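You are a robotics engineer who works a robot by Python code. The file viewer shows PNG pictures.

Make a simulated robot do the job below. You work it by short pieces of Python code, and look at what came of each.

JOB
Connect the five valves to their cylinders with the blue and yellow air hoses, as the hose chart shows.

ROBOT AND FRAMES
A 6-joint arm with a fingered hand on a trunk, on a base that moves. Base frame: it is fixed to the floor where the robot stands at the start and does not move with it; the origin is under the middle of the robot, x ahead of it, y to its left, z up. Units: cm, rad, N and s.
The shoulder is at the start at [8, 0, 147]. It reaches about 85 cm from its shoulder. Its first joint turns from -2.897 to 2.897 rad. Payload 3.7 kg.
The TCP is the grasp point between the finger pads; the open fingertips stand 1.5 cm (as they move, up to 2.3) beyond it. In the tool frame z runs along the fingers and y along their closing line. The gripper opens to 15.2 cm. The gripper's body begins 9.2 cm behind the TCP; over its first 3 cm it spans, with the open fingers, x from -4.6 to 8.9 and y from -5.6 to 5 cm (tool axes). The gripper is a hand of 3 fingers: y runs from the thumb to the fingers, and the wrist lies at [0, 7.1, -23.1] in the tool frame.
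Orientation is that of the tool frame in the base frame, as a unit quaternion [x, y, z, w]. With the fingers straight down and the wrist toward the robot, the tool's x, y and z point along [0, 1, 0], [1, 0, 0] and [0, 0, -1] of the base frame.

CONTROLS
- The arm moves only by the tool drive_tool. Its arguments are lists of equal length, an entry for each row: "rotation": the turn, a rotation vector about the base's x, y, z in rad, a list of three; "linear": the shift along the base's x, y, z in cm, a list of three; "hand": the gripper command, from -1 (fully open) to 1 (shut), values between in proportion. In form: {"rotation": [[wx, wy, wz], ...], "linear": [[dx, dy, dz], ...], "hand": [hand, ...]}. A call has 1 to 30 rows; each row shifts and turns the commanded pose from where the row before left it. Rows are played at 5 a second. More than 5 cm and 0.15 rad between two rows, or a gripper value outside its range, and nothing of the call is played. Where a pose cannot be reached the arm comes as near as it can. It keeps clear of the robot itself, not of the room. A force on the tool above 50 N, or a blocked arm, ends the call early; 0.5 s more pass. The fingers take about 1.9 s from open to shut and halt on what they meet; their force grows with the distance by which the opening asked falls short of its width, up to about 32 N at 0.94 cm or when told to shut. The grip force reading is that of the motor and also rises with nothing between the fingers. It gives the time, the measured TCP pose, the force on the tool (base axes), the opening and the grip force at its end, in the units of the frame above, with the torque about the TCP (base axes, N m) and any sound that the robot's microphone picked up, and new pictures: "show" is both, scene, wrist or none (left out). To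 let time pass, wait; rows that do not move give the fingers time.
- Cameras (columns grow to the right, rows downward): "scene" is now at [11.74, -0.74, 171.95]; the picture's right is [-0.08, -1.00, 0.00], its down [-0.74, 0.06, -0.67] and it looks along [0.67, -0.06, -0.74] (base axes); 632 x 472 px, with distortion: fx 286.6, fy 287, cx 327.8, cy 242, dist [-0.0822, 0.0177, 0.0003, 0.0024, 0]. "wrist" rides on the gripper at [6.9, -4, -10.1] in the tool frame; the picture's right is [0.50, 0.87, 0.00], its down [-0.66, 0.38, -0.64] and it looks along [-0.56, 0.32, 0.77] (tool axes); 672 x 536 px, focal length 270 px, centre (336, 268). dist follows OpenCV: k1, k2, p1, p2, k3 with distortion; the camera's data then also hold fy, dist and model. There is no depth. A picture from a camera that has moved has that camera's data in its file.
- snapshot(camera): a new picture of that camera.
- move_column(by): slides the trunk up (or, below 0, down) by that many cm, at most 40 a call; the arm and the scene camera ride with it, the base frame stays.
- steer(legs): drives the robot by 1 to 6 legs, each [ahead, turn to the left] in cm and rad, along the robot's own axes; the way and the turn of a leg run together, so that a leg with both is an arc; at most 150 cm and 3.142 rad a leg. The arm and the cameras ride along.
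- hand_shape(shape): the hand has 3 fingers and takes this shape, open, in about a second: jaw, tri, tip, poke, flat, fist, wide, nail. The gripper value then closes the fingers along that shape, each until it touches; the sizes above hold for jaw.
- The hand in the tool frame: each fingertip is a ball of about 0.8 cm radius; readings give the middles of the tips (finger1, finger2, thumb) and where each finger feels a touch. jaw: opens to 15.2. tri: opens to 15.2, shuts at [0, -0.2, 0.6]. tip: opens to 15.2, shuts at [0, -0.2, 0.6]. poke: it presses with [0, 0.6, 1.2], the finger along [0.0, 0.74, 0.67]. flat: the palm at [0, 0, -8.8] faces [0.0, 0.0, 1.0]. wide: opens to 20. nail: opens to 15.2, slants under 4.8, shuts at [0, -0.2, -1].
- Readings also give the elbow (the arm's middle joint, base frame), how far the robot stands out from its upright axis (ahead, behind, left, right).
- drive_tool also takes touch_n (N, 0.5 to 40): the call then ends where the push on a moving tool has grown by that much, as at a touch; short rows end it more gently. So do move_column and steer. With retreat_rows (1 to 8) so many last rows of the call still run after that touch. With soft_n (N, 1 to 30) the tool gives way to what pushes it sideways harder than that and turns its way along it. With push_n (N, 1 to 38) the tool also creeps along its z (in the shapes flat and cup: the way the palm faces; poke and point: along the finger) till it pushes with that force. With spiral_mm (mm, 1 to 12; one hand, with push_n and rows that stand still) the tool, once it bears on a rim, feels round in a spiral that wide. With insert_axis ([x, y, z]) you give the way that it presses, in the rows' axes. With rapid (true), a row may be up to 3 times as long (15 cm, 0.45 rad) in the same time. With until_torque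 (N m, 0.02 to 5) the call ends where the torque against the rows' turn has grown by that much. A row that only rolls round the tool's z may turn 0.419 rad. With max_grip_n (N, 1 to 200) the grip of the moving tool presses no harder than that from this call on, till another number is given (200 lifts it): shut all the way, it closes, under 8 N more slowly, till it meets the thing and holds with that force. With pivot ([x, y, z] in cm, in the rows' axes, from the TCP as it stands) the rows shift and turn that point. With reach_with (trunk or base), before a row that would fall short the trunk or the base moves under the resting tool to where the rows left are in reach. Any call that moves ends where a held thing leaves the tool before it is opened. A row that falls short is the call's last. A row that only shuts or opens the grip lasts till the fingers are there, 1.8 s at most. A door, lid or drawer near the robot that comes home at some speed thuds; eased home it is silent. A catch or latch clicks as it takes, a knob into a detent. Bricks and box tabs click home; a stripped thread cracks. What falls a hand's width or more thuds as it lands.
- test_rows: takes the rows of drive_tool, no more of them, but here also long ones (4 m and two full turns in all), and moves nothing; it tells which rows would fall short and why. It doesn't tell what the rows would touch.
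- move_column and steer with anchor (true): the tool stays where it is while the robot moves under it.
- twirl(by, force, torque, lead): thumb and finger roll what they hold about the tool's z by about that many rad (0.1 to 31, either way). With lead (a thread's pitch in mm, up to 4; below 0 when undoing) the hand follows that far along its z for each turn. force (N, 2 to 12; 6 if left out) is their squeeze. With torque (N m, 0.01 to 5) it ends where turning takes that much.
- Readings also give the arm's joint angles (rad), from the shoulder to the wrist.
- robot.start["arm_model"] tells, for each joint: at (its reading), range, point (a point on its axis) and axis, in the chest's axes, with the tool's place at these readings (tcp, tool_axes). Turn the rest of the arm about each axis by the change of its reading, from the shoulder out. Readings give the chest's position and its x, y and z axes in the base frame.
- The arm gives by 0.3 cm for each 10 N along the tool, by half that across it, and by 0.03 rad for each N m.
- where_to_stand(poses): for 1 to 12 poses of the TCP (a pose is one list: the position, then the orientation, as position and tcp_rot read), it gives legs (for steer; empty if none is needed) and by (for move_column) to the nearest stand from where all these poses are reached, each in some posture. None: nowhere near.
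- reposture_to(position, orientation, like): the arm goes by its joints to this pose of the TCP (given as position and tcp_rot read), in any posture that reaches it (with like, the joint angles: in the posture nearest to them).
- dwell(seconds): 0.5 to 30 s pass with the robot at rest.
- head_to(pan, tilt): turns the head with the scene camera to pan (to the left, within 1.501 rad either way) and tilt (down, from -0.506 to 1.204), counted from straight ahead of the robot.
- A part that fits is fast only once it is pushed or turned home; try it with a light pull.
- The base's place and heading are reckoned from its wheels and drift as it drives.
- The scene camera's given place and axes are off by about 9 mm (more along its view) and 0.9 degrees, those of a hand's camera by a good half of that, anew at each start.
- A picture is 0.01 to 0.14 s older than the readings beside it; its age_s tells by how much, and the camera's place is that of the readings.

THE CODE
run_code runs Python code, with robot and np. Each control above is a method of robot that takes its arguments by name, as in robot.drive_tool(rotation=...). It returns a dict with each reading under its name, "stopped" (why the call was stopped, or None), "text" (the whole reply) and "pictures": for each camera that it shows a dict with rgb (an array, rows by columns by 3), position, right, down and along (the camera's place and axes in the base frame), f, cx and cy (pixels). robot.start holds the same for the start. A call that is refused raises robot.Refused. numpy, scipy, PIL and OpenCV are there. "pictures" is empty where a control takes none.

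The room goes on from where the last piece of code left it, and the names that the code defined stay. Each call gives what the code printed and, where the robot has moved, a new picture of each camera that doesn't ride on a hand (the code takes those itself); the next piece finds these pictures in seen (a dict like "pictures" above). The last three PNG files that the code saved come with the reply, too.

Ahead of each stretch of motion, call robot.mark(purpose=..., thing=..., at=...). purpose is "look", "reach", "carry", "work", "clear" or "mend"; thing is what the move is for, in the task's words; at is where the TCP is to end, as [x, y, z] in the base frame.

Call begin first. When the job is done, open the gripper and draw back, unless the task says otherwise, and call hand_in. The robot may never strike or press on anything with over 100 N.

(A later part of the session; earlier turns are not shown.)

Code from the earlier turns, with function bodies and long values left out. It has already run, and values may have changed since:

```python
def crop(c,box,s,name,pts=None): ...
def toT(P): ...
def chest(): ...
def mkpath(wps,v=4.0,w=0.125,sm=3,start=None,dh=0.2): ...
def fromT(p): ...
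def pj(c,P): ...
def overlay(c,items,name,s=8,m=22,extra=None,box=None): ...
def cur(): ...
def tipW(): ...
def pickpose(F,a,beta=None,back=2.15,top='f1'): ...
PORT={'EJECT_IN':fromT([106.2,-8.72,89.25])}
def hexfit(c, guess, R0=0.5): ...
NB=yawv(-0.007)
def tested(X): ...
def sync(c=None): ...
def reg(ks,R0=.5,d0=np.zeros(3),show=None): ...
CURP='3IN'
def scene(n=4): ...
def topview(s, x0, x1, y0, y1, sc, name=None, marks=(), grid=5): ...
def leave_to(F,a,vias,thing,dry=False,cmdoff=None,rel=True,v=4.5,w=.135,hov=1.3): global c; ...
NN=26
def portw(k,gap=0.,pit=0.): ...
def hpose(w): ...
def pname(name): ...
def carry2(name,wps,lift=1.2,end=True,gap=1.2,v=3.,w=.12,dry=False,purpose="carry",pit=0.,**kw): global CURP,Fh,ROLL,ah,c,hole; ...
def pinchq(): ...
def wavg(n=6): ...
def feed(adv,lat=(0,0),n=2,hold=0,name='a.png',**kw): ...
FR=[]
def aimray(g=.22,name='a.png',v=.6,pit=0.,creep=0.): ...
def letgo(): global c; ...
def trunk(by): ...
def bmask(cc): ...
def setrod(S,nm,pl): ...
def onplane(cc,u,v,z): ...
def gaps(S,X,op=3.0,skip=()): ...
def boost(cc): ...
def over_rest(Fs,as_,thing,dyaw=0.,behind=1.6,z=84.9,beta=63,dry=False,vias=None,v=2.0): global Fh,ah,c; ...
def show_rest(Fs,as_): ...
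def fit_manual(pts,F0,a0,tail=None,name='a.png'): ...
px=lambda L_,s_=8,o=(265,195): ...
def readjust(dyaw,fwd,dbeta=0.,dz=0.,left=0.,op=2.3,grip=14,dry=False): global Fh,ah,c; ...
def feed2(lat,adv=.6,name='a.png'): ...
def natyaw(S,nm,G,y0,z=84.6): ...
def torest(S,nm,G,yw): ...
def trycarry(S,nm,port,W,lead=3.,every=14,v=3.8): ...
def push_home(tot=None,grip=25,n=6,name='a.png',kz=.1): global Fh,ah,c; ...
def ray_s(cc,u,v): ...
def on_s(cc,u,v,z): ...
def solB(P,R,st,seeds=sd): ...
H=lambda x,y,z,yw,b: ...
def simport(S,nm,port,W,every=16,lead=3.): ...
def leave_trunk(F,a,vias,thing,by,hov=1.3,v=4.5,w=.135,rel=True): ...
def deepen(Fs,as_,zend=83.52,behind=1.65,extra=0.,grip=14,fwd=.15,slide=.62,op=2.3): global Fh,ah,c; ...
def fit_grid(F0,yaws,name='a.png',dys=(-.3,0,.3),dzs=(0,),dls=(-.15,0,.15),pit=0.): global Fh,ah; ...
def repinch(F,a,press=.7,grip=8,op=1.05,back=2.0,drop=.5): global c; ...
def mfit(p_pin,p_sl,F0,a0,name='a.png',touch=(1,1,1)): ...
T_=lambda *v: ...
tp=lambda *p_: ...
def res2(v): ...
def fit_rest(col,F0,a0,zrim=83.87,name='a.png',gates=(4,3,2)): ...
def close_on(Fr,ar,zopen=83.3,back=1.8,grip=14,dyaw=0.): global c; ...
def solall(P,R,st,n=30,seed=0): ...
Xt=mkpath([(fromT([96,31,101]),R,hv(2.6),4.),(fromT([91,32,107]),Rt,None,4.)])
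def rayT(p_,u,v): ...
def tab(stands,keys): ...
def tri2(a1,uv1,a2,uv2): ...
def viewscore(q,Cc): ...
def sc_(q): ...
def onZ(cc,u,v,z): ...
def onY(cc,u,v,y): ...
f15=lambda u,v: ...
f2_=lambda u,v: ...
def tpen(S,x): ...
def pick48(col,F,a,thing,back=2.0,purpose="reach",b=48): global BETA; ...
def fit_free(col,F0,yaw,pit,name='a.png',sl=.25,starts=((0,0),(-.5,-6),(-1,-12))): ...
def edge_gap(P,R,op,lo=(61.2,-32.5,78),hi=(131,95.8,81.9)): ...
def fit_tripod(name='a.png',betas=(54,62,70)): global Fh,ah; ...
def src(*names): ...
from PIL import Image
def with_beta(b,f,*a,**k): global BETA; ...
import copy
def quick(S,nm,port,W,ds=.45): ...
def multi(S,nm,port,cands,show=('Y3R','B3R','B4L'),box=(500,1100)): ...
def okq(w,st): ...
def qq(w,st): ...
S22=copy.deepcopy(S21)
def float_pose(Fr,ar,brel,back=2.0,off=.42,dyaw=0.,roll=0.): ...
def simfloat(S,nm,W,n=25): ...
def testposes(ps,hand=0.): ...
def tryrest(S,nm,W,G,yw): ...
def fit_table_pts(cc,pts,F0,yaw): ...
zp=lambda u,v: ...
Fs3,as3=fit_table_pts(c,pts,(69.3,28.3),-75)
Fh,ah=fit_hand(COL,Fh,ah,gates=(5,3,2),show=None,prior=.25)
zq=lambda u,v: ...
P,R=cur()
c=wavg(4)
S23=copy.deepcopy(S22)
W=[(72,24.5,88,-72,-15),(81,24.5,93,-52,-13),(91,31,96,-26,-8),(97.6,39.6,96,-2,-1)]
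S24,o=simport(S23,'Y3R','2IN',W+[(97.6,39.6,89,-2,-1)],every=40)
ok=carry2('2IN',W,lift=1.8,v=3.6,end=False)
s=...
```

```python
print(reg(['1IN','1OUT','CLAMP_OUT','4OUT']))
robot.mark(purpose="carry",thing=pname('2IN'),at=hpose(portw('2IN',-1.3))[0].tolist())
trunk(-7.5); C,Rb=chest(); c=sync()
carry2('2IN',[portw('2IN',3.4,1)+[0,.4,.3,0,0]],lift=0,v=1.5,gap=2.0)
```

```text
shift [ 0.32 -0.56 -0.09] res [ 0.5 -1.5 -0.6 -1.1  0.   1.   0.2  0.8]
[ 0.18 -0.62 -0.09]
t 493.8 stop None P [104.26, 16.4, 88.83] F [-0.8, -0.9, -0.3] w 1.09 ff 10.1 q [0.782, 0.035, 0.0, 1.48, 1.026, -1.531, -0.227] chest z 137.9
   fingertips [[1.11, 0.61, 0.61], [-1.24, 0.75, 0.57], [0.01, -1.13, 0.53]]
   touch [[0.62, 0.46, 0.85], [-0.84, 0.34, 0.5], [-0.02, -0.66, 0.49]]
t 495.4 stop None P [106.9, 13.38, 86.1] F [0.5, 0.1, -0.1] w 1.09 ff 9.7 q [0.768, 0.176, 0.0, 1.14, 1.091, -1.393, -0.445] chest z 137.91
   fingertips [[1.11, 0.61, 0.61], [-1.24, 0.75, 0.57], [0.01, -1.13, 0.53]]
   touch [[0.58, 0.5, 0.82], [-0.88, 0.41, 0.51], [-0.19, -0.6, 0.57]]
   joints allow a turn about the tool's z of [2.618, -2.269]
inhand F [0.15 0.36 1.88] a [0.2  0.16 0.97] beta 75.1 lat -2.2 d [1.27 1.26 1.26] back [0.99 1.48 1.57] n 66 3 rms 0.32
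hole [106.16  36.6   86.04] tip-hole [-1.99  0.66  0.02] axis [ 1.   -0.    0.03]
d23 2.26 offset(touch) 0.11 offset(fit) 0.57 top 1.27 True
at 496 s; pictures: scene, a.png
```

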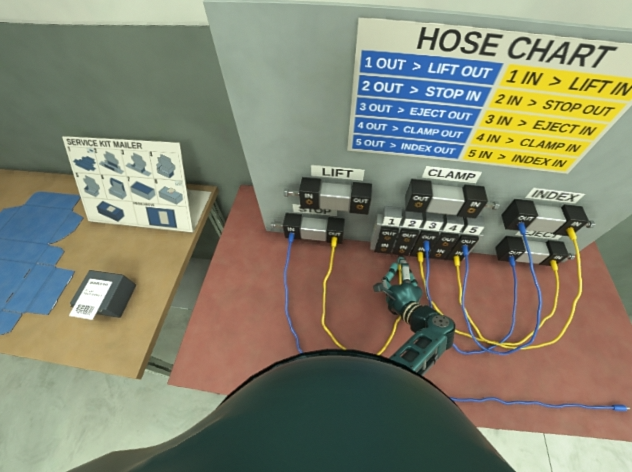

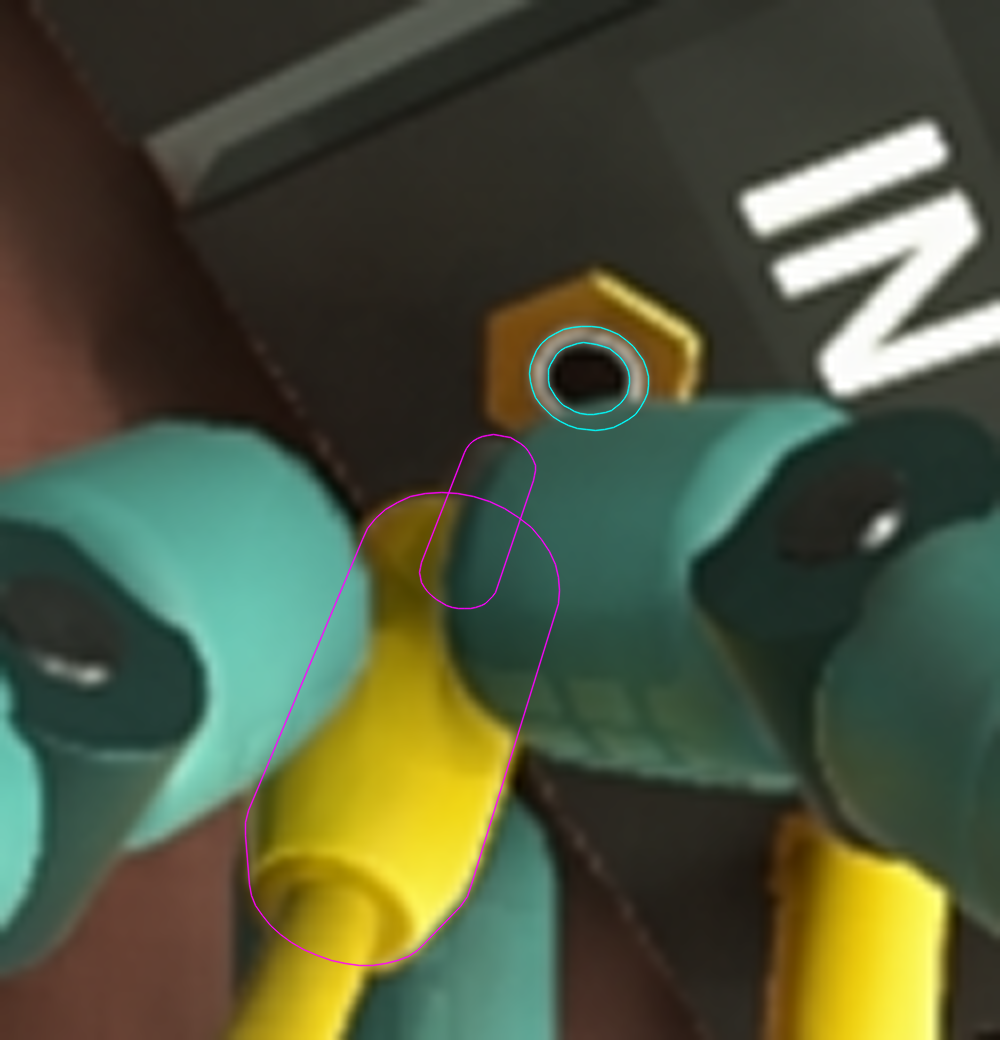

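```python
d=reg(['1IN','1OUT','2OUT','2IN'],d0=fromT([.2,-.6,-.1]),show='b.png')
hole=hexfit(c,PORT['2IN']+d,.4); print(toT(hole),toT(tipW()-hole))
aimray(.3)
```

```text
shift [ 0.21 -0.75 -0.15] res [ 0.5 -0.5 -1.  -0.4 -0.1  0.5  1.   0.7]
[106.38  36.51  85.93] [-2.21  0.75  0.13]
t 500.3 stop None P [108.53, 12.53, 86.31] F [0.4, 0.4, 0.1] w 1.1 ff 9.8 q [0.737, 0.232, 0.0, 1.089, 1.079, -1.368, -0.4] chest z 137.91
   fingertips [[0.99, 0.66, 0.59], [-1.24, 0.75, 0.57], [-0.04, -1.14, 0.49]]
   touch [[0.54, 0.37, 0.65], [-0.77, 0.39, 0.44], [-0.1, -0.61, 0.48]]
   joints allow a turn about the tool's z of [2.443, -2.269]
inhand F [0.11 0.34 1.89] a [0.19 0.16 0.97] beta 75.8 lat -2.2 d [1.22 1.25 1.25] back [1.04 1.47 1.62] n 66 0 rms 0.23
t 500.3 hole [106.38  36.49  85.97] px [352.85 222.18] tip-hole [-0.34  0.21  0.09] px [-1.79  0.12] axis [ 1.   -0.01 -0.01] F [0.3  0.48 0.1 ]
d23 2.24 offset(touch) 0.23 offset(fit) 0.55 top 1.19 True
at 501 s; pictures: scene, b.png, a.png
```

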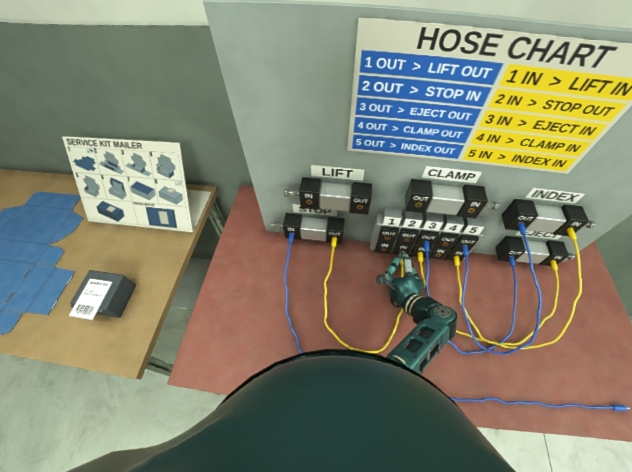

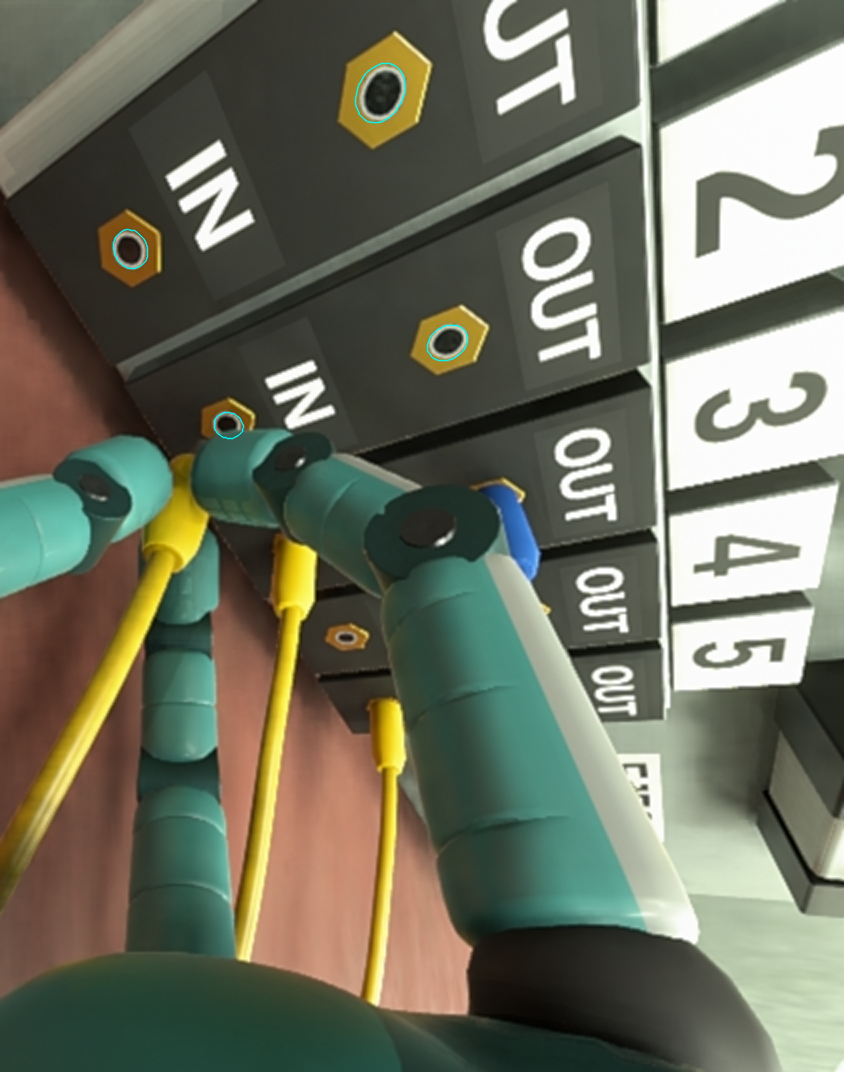

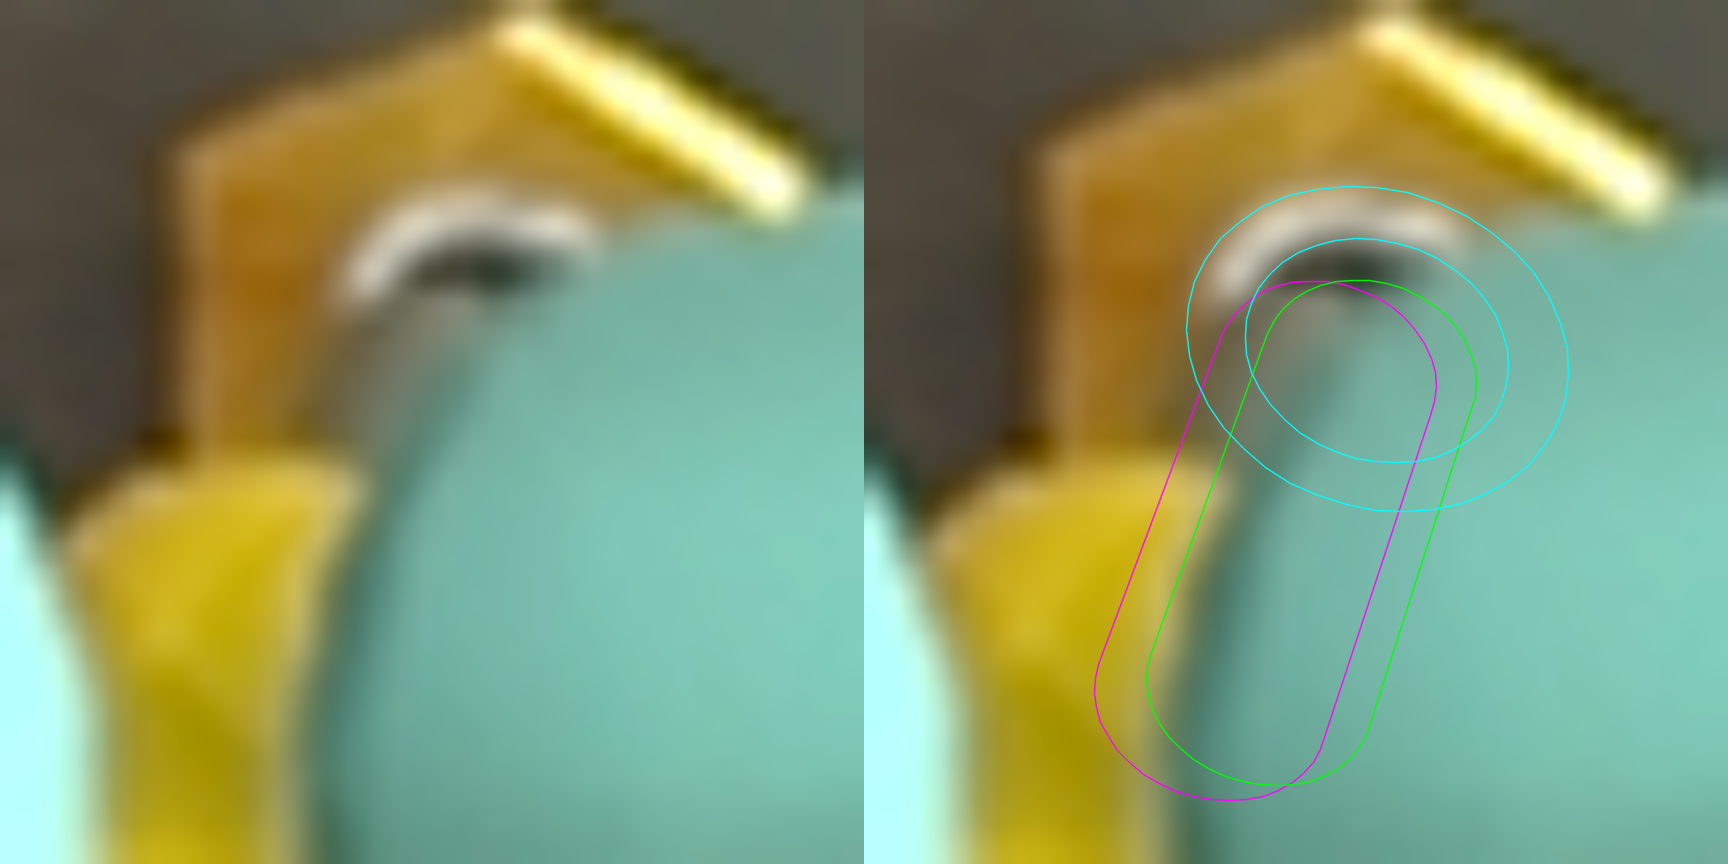

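```python
robot.mark(purpose="work",thing="plug in: "+pname(CURP),at=(cur()[0]+1.6*NB).tolist())
feed(.48,(-.21,-.07))
```

```text
t 501.8 stop None P [109.0, 12.18, 86.47] F [-1.9, 1.6, 0.8] w 1.05 ff 14.3 q [0.733, 0.248, 0.0, 1.065, 1.08, -1.363, -0.407] chest z 137.91
   fingertips [[0.99, 0.66, 0.59], [-1.24, 0.75, 0.57], [-0.04, -1.14, 0.49]]
   touch [[0.57, 0.39, 0.72], [-0.73, 0.45, 0.46], [-0.04, -0.57, 0.46]]
   joints allow a turn about the tool's z of [1.222, -2.269]
inhand F [0.12 0.31 1.87] a [0.21 0.15 0.97] beta 74.9 lat -1.3 d [1.23 1.24 1.24] back [1.   1.48 1.58] n 74 0 rms 0.2
t 501.8 hole [106.38  36.49  85.99] px [349.07 224.3 ] tip-hole [0.06 0.08 0.15] px [ 1.86 -2.58] axis [1.   0.01 0.  ] F [-2.21  1.12  0.8 ]
d23 2.24 offset(touch) 0.3 offset(fit) 0.53 top 1.19 True
at 502 s; pictures: scene, a.png
```

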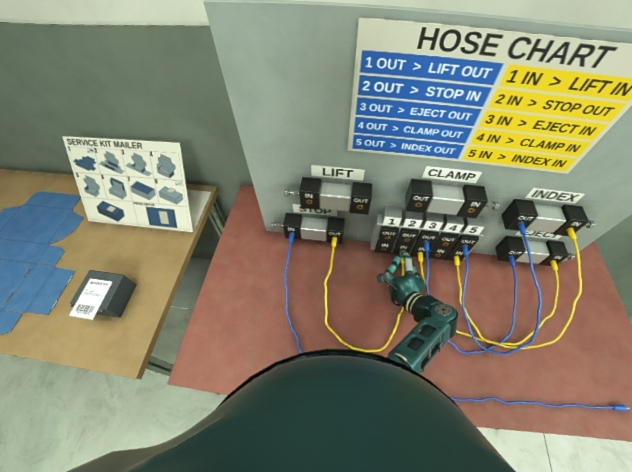

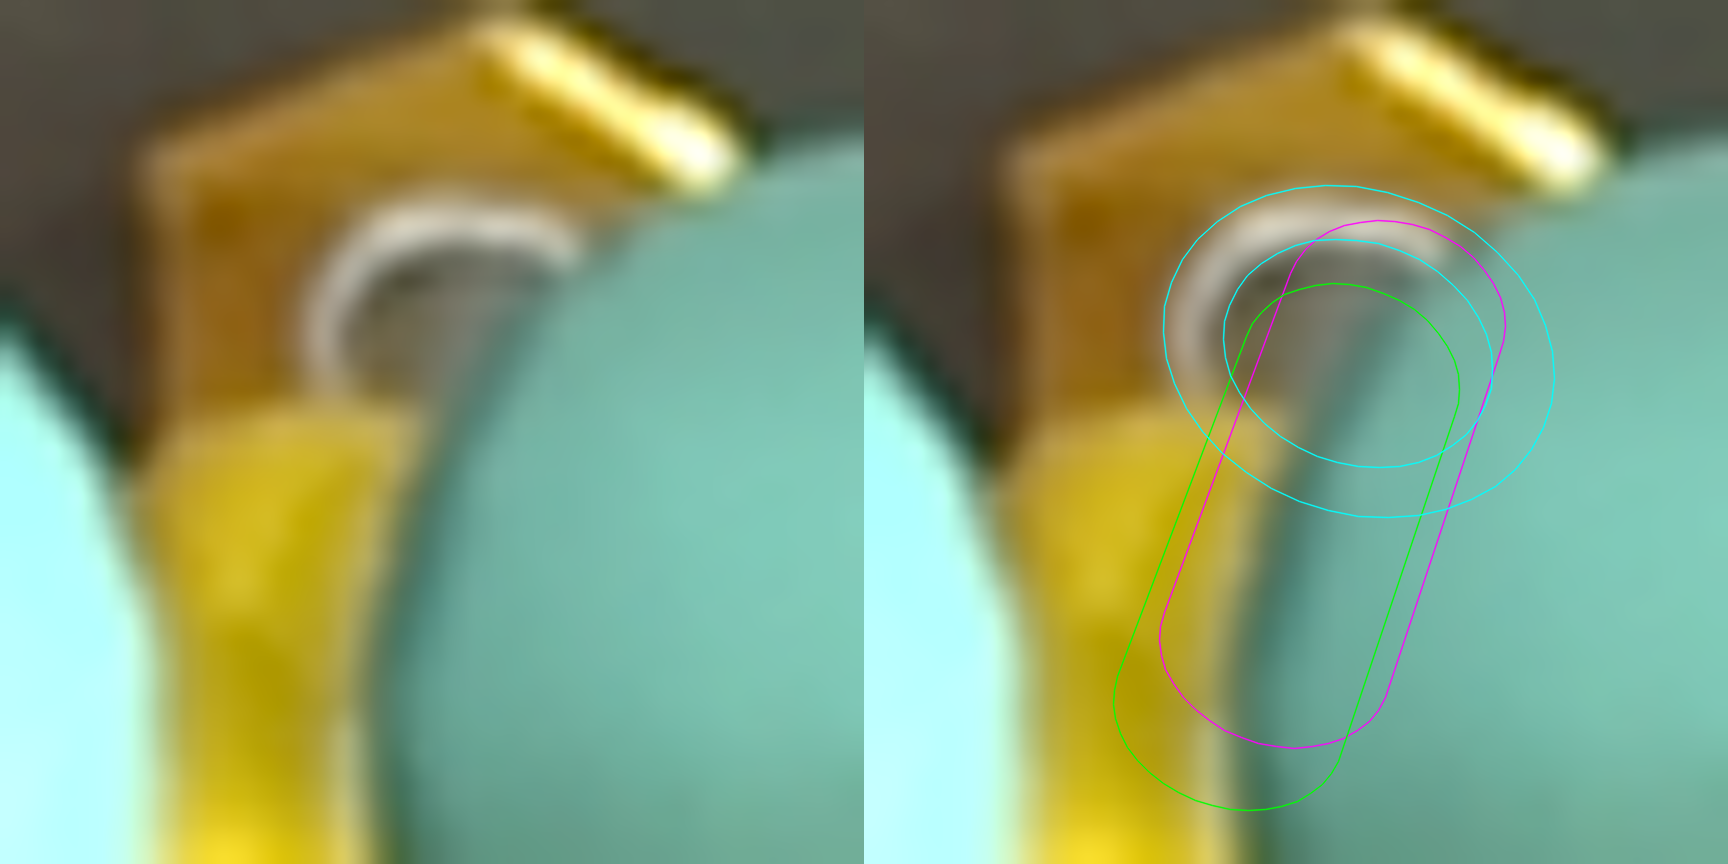

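```python
feed2((0,-.02),adv=.45)
```

```text
t 503.1 stop None P [109.28, 12.18, 86.29] F [-5.5, 3.7, 2.3] w 1.12 ff 13.8 q [0.728, 0.26, 0.0, 1.042, 1.084, -1.356, -0.415] chest z 137.87
   fingertips [[0.96, 0.65, 0.51], [-1.24, 0.75, 0.57], [0.0, -1.16, 0.48]]
   touch [[0.44, 0.35, 0.73], [-0.86, 0.33, 0.52], [-0.05, -0.55, 0.44]]
   joints allow a turn about the tool's z of [1.047, -2.269]
inhand F [0.14 0.3  1.76] a [0.23 0.15 0.96] beta 73.9 lat -1.0 d [1.2  1.26 1.26] back [0.96 1.4  1.49] n 73 0 rms 0.25
t 503.1 hole [106.38  36.55  86.05] px [350.03 225.46] tip-hole [0.18 0.07 0.08] px [ 1.35 -3.35] axis [1.   0.01 0.02] F [-6.2   2.35  2.3 ]
d23 2.28 offset(touch) 0.2 offset(fit) 0.53 top 1.16 True
at 503 s; pictures: scene, a.png
```

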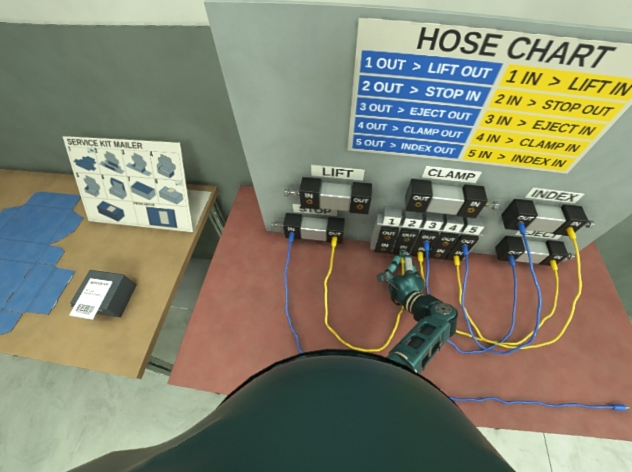

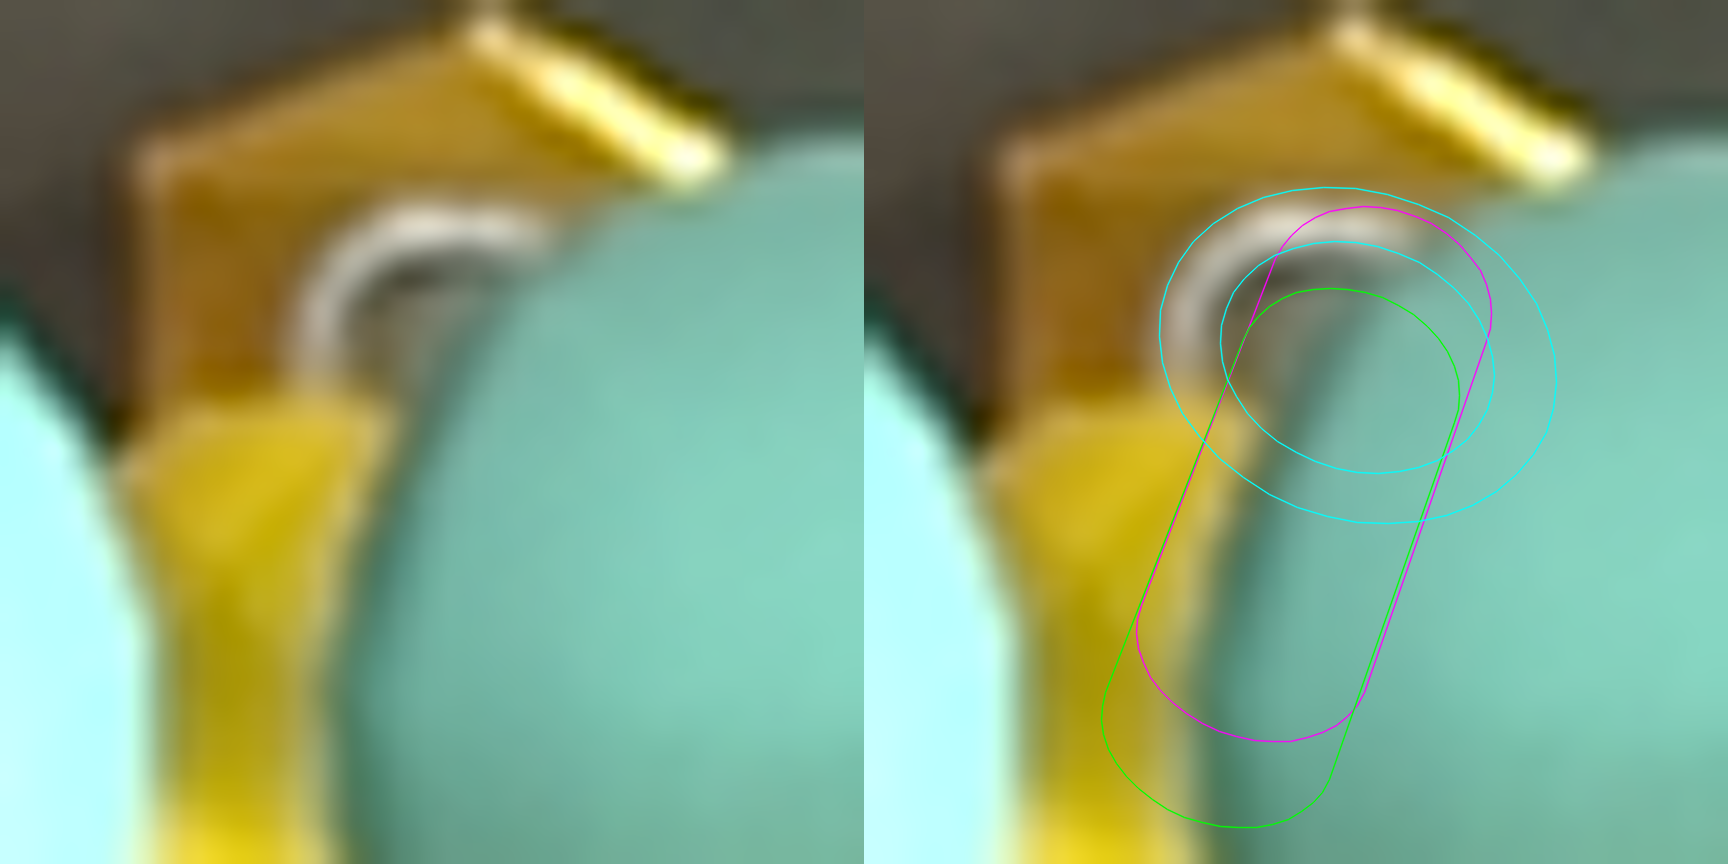

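```python
feed(.1,(.12,.12),n=2,hold=2)
```

```text
t 504.4 stop None P [109.28, 12.19, 86.34] F [-3.8, 1.2, 1.2] w 1.08 ff 13.7 q [0.723, 0.258, 0.0, 1.054, 1.08, -1.354, -0.4] chest z 137.82
   mean force [-3.76, 1.25, 0.47]
   fingertips [[0.96, 0.65, 0.51], [-1.26, 0.7, 0.5], [0.0, -1.16, 0.48]]
   touch [[0.45, 0.4, 0.7], [-0.8, 0.42, 0.47], [-0.16, -0.57, 0.5]]
   joints allow a turn about the tool's z of [1.222, -2.269]
inhand F [0.12 0.32 1.77] a [0.2  0.16 0.97] beta 75.4 lat -2.0 d [1.18 1.26 1.26] back [1.   1.45 1.51] n 67 0 rms 0.21
t 504.4 hole [106.38  36.49  85.97] px [348.23 229.16] tip-hole [0.34 0.11 0.15] px [ 2.81 -6.23] axis [ 1.   -0.   -0.01] F [-3.95  0.36  0.47]
d23 2.25 offset(touch) 0.2 offset(fit) 0.57 top 1.16 True
at 504 s; pictures: scene, a.png
```

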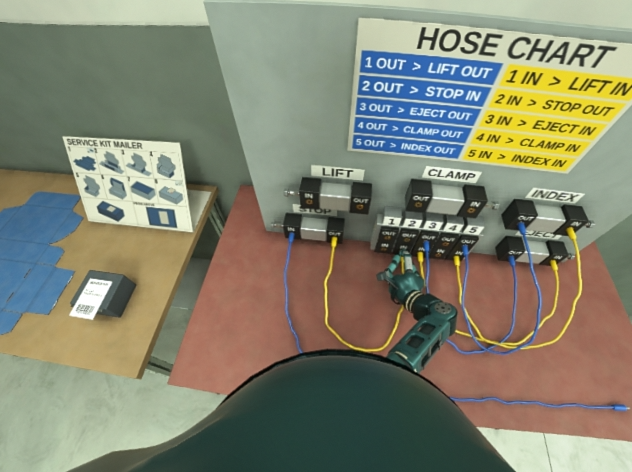

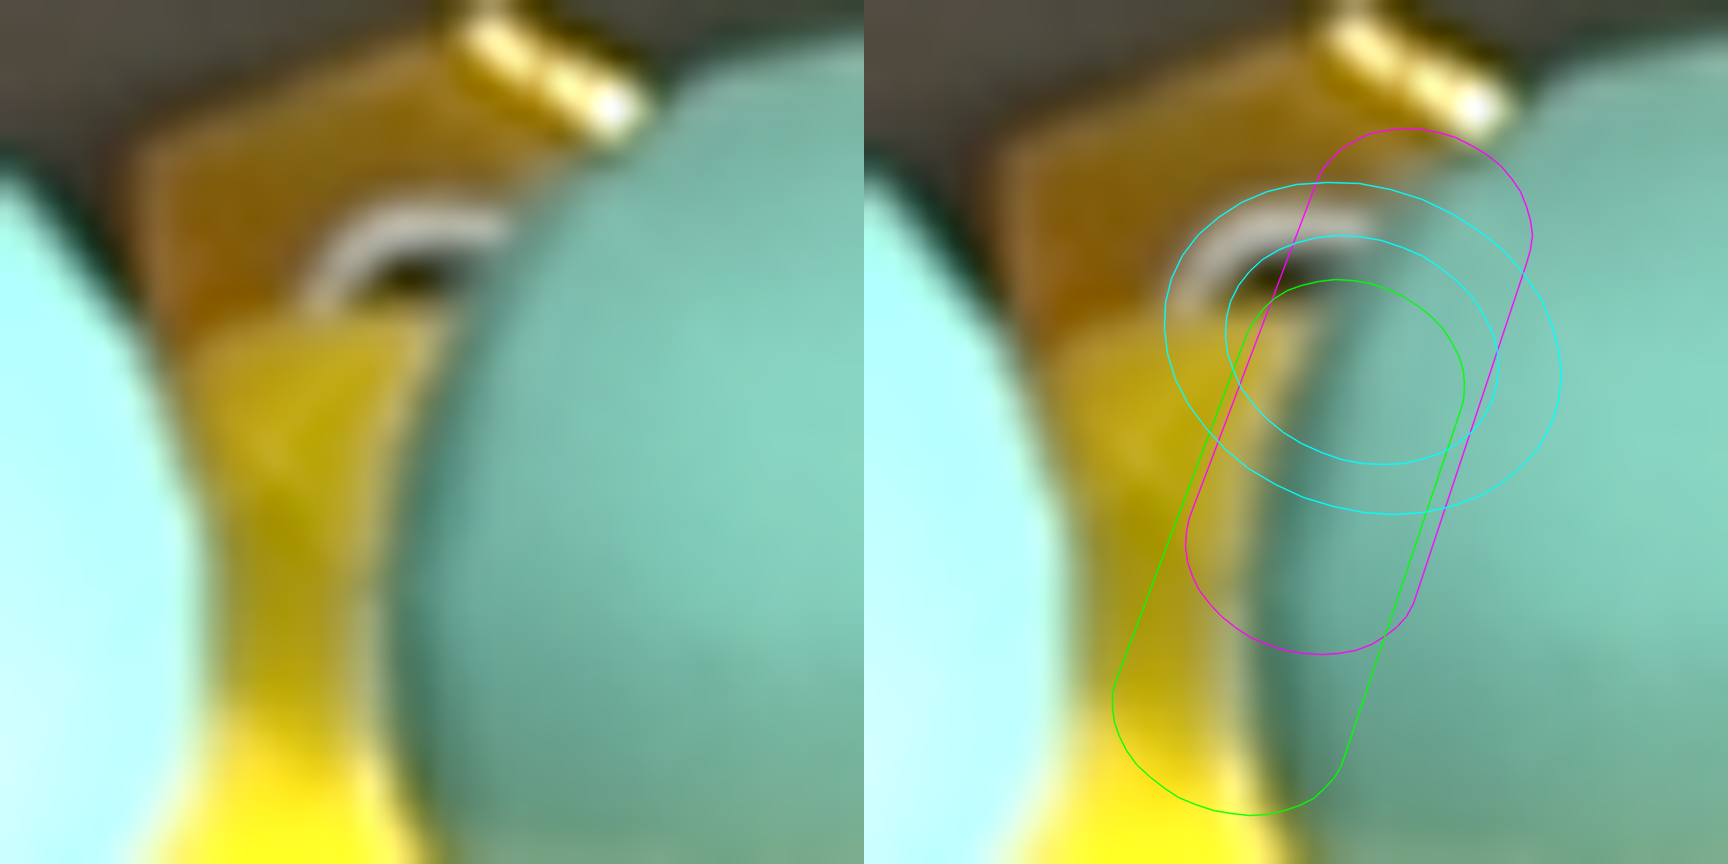

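```python
push_home(tot=1.68,kz=.07)
```

```text
travel 1.68
t 506.3 stop None P [110.31, 11.93, 86.47] F [-19.0, 5.1, 2.5] w 1.21 ff 25.5 q [0.7, 0.286, 0.0, 1.011, 1.086, -1.33, -0.396] chest z 137.86
   mean force [-18.78, 5.1, 1.34]
   fingertips [[0.91, 0.51, 0.39], [-1.26, 0.7, 0.5], [-0.08, -0.99, 0.46]]
   touch [[0.51, 0.5, 0.73], [-0.82, 0.45, 0.36], [-0.09, -0.65, 0.43]]
   joints allow a turn about the tool's z of [0.873, -2.269]
   heard snap
inhand F [0.14 0.35 1.72] a [0.27 0.14 0.95] beta 72.2 lat 0.9 d [1.15 1.16 1.16] back [1.04 1.5  1.45] n 60 0 rms 0.23
tip-hole [1.2  0.25 0.39] axis [1.   0.04 0.05] F [-19.45   0.68   1.34] HEARD snap
t 507.6 stop None P [110.03, 12.1, 86.4] F [9.1, -2.1, 0.3] w 1.11 ff 24.9 q [0.714, 0.264, 0.0, 1.049, 1.084, -1.344, -0.398] chest z 137.9
   mean force [8.12, -2.0, -0.5]
   fingertips [[1.0, 0.52, 0.49], [-1.33, 0.71, 0.55], [-0.08, -0.99, 0.46]]
   touch [[0.48, 0.35, 0.58], [-0.79, 0.5, 0.54], [-0.06, -0.53, 0.39]]
   joints allow a turn about the tool's z of [1.396, -2.269]
pull [ 8.36 -0.1  -0.5 ] moved [-0.22 -0.01 -0.07]
at 508 s; pictures: scene, a.png
```

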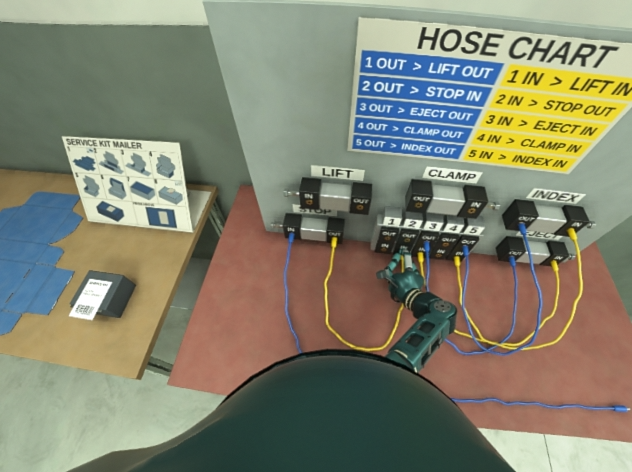

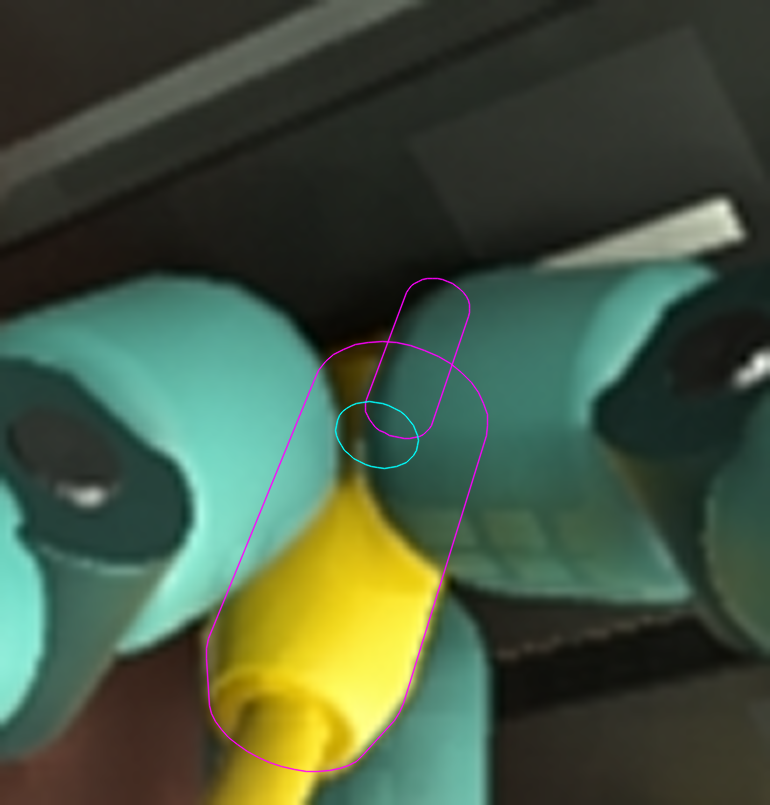

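```python
print([(f['lbl'],f['r']['time']) for f in FR[-14:]])
cw=[f for f in FR if f['lbl']=='over rest'][-1]['c']
s=scene()
def centre_cols(cc,M,cols,v0,v1):
    out=[]
    for u in cols:
        m=M[v0:v1,u]>.5; j=np.flatnonzero(np.diff(np.r_[0,m,0])); out.append([(u,v0+(a_+b_-1)/2) for a_,b_ in zip(j[::2],j[1::2]) if b_-a_>3])
    return out
pts=[p_[0] for p_ in centre_cols(cw,bmask(cw),range(20,260,20),0,130) if p_]
print(pts)
ims=[]
for (u,v) in pts:
    o_,d_=rayT(cw,u,v); print((u,v),[ (o_+d_*(z-o_[2])/d_[2]).round(1).tolist() for z in (82.2,83.2,84.2,85.2)])
Image.fromarray(boost(cw)['rgb']).save('a.png')
```

```text
[('home', 433.7), ('picked', 445.3), ('tripod', 452.5), ('look', 461.5), ('aim', 462.6), ('in', 465.7), ('home', 467.8), ('picked', 478.4), ('over rest', 482.0), ('tripod', 488.5), ('look', 495.4), ('aim', 500.3), ('in', 503.1), ('home', 506.3)]
[(20, np.float64(3.5)), (40, np.float64(10.0)), (60, np.float64(20.5)), (80, np.float64(33.5)), (100, np.float64(45.5)), (120, np.float64(56.0)), (140, np.float64(64.0)), (160, np.float64(70.5)), (180, np.float64(76.5)), (200, np.float64(87.5)), (220, np.float64(103.0)), (240, np.float64(113.5))]
(20, np.float64(3.5)) [[83.1, 25.6, 82.2], [82.6, 25.9, 83.2], [82.1, 26.3, 84.2], [81.5, 26.6, 85.2]]
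(40, np.float64(10.0)) [[82.9, 25.2, 82.2], [82.4, 25.6, 83.2], [81.9, 26.0, 84.2], [81.4, 26.4, 85.2]]
(60, np.float64(20.5)) [[82.6, 24.9, 82.2], [82.2, 25.3, 83.2], [81.7, 25.7, 84.2], [81.2, 26.1, 85.2]]
(80, np.float64(33.5)) [[82.3, 24.6, 82.2], [81.8, 25.1, 83.2], [81.4, 25.5, 84.2], [80.9, 25.9, 85.2]]
(100, np.float64(45.5)) [[81.9, 24.3, 82.2], [81.5, 24.8, 83.2], [81.0, 25.2, 84.2], [80.6, 25.7, 85.2]]
(120, np.float64(56.0)) [[81.5, 23.9, 82.2], [81.1, 24.4, 83.2], [80.7, 24.9, 84.2], [80.4, 25.4, 85.2]]
(140, np.float64(64.0)) [[81.2, 23.5, 82.2], [80.8, 24.0, 83.2], [80.5, 24.5, 84.2], [80.1, 25.1, 85.2]]
(160, np.float64(70.5)) [[80.9, 22.9, 82.2], [80.5, 23.5, 83.2], [80.2, 24.1, 84.2], [79.9, 24.6, 85.2]]
(180, np.float64(76.5)) [[80.5, 22.3, 82.2], [80.2, 22.9, 83.2], [79.9, 23.6, 84.2], [79.6, 24.2, 85.2]]
(200, np.float64(87.5)) [[80.0, 21.8, 82.2], [79.7, 22.4, 83.2], [79.5, 23.1, 84.2], [79.2, 23.8, 85.2]]
(220, np.float64(103.0)) [[79.2, 21.3, 82.2], [79.0, 22.0, 83.2], [78.9, 22.7, 84.2], [78.7, 23.4, 85.2]]
(240, np.float64(113.5)) [[78.6, 20.6, 82.2], [78.5, 21.4, 83.2], [78.3, 22.1, 84.2], [78.2, 22.9, 85.2]]
at 508 s; pictures: a.png
```

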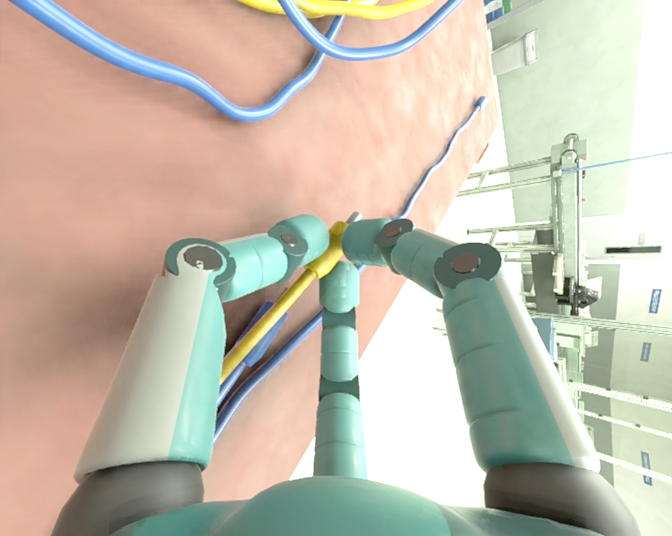

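```python
a_=cw['rgb'].astype(float); M=(a_[...,2]-a_[...,0])/(a_.sum(2)+30)
E=[]
for u in range(10,250,4):
    col=M[:140,u-1:u+2].mean(1); bg=np.median(col); pk=col.max(); k=int(col.argmax()); th=(bg+np.percentile(col[max(k-5,0):k+6],50))/2
    i=k
    while i>0 and col[i]>th: i-=1
    j=k
    while col[j]>th: j+=1
    if col[i]>th: continue
    E.append((u,i+(th-col[i])/(col[i+1]-col[i]),j-(th-col[j])/(col[j-1]-col[j])))
E=np.array(E); nrm=lambda v:v/np.linalg.norm(v)
for k in range(3,len(E)-3,3):
    T0=[nrm(rayT(cw,*E[k+i,[0,1]])[1]) for i in (-3,0,3)]; B0=[nrm(rayT(cw,*E[k+i,[0,2]])[1]) for i in (-3,0,3)]
    m=nrm(T0[1]+B0[1]); n_=nrm(np.cross(nrm(T0[0]+B0[0]),nrm(T0[2]+B0[2]))); al=abs((T0[1]-B0[1])@n_)/2
    D=.31/al; print(E[k].round(1),round(D,1),(toT(cw['position'])+D*m).round(1))
```

```text
[66.  11.1 38.1] 12.8 [82.  25.3 83.4]
[78.  19.6 45.5] 12.8 [81.8 25.2 83.3]
[90.  27.6 52.5] 12.9 [81.6 24.9 83.2]
[102.   35.   58.9] 13.0 [81.4 24.7 83.1]
[114.   41.8  64.6] 13.2 [81.3 24.5 83. ]
[126.   47.7  69.9] 13.2 [81.1 24.2 83.1]
[138.   52.8  74. ] 13.4 [81.  23.9 82.9]
[150.   57.2  77.8] 13.5 [80.8 23.6 82.9]
[162.   61.1  80.8] 13.9 [80.7 23.1 82.6]
[174.   65.1  84.1] 14.1 [80.5 22.7 82.6]
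[186.   70.   88.3] 14.6 [80.4 22.2 82.3]
[198.   76.8  95.1] 14.9 [80.1 21.8 82.1]
[210.   85.7 104. ] 15.1 [79.7 21.4 82. ]
[222.   95.9 113.1] 15.2 [79.2 21.  82. ]
[234.  104.1 119.4] 15.4 [78.8 20.6 81.9]
at 508 s; pictures: none, as the robot has not moved
```

```python
print([solB(*H(68.2,29.6,z,-78,48),(47.2,54.2,h)) for z,h in ((84.5,145.4),(84.5,147.5))],solB(*H(81.5,27.3,84,-48,56),(47.2,54.2,145.4)),solB(*H(72,30,82.9,-62,48),(47.2,54.2,147.5)))
letgo()
robot.mark(purpose="reach",thing="the loose plug of the blue hose from STOP IN, for 2 OUT",at=pickpose(Fs3,as3)[0].tolist())
trunk(9.3); C,Rb=chest(); c=sync()
vias=[((97,35,100),.12),((88,25,98),.5),((76,23.5,92),.85)]
with_beta(48,leave_to,Fs3,as3,vias,'x',rel=False,dry=True,hov=2.2)
```

```text
[array([ 1.24, -0.47,  1.79,  0.68, -0.94,  0.6 ]), array([ 1.24, -0.44,  1.69,  0.72, -0.88,  0.54])] [ 1.06 -0.2   1.5   0.84 -1.05  0.18] [ 1.26 -0.35  1.57  0.78 -1.06  0.27]
t 512.2 stop None P [107.26, 12.66, 97.86] F [0.0, -0.4, -0.8] w 3.64 ff 0.1 q [0.764, 0.173, 0.0, 1.264, 1.059, -1.449, -0.312] chest z 146.98
   fingertips [[2.29, 1.29, 0.68], [-2.3, 1.27, 0.63], [0.04, -2.59, 0.61]]
[[  0.77   0.17   1.27   1.06  -1.45  -0.31   0.   101.47  36.81  97.83   2.68  13.23]
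 [  0.83   0.06   1.48   1.04  -1.47  -0.15   0.    98.31  35.16  99.     5.77  14.38]
 [  0.94  -0.04   1.67   0.99  -1.44   0.07   0.    93.25  30.84  99.17  10.84  14.66]
 [  1.03  -0.09   1.74   0.91  -1.38   0.26   0.    88.66  26.37  97.97  15.57  13.69]
 [  1.1   -0.18   1.79   0.82  -1.28   0.42   0.    82.88  24.36  95.44  20.79  11.29]
 [  1.17  -0.28   1.82   0.73  -1.16   0.56   0.    76.48  24.4   92.29  24.31   8.2 ]
 [  1.23  -0.43   1.84   0.68  -1.03   0.61   0.    70.42  27.85  89.25  28.45   5.24]
 [  1.26  -0.47   1.78   0.7   -0.95   0.56   0.    68.15  29.62  86.76  30.13   2.78]
 [  1.26  -0.47   1.76   0.71  -0.93   0.55   0.    68.15  29.62  86.26  30.13   2.28]]
at 512 s; pictures: scene, c.png
```

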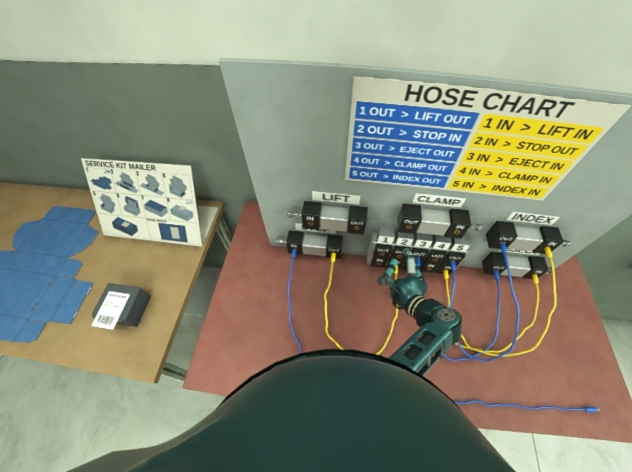

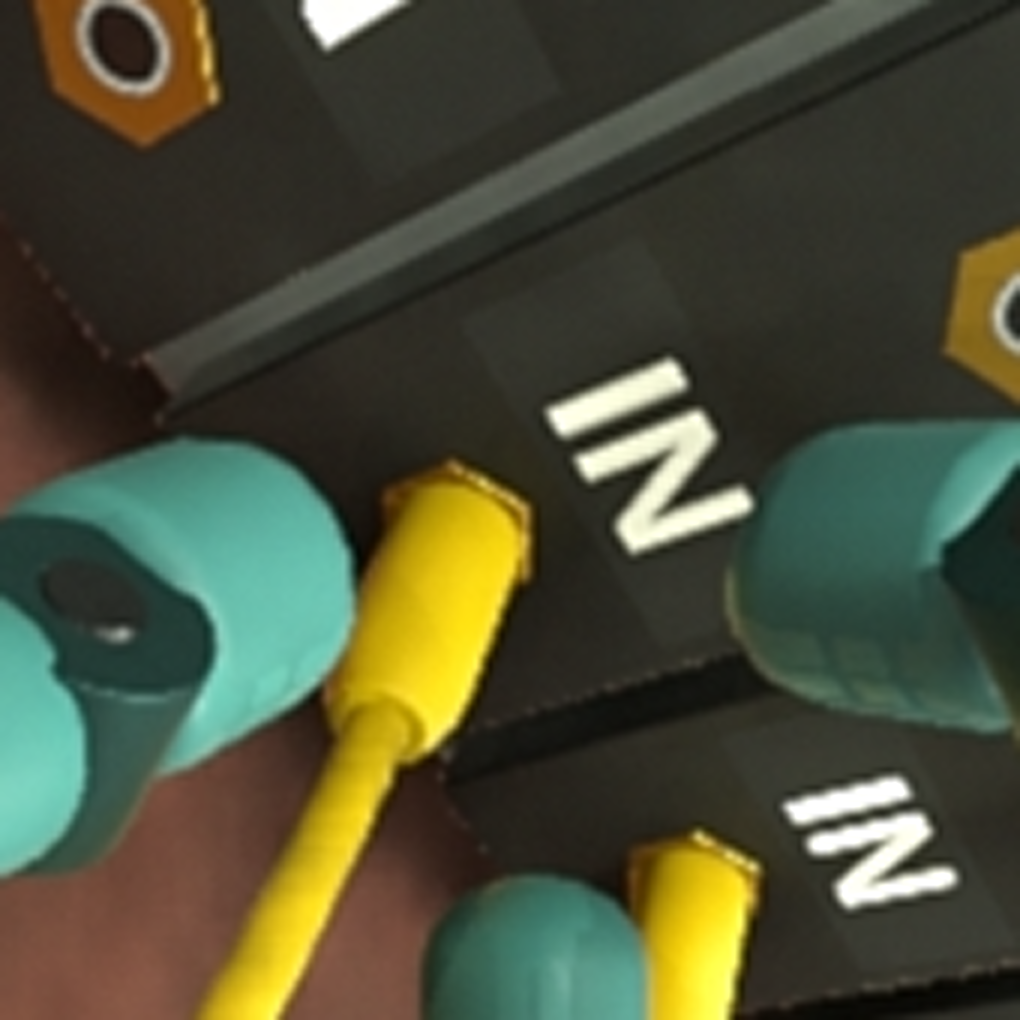

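```python
with_beta(48,leave_to,Fs3,as3,vias,"the loose plug of the blue hose from STOP IN, for 2 OUT",rel=False,hov=2.2)
c=wavg(3); overlay(boost(c),[(Fs3,as3)],'a.png',6,box=(215,170,415,400)); Image.fromarray(boost(c)['rgb']).save('w.png')
```

```text
t 515.7 stop None P [73.27, 13.29, 86.26] F [0.7, -1.0, -0.1] w 2.72 ff 0.0 q [1.241, -0.464, 0.0, 1.754, 0.702, -0.92, 0.569] chest z 146.98
   fingertips [[1.79, 1.06, 0.6], [-1.76, 1.1, 0.55], [0.04, -2.08, 0.66]]
   joints allow a turn about the tool's z of [1.047, -3.84]
at 516 s; pictures: scene, a.png, w.png
```

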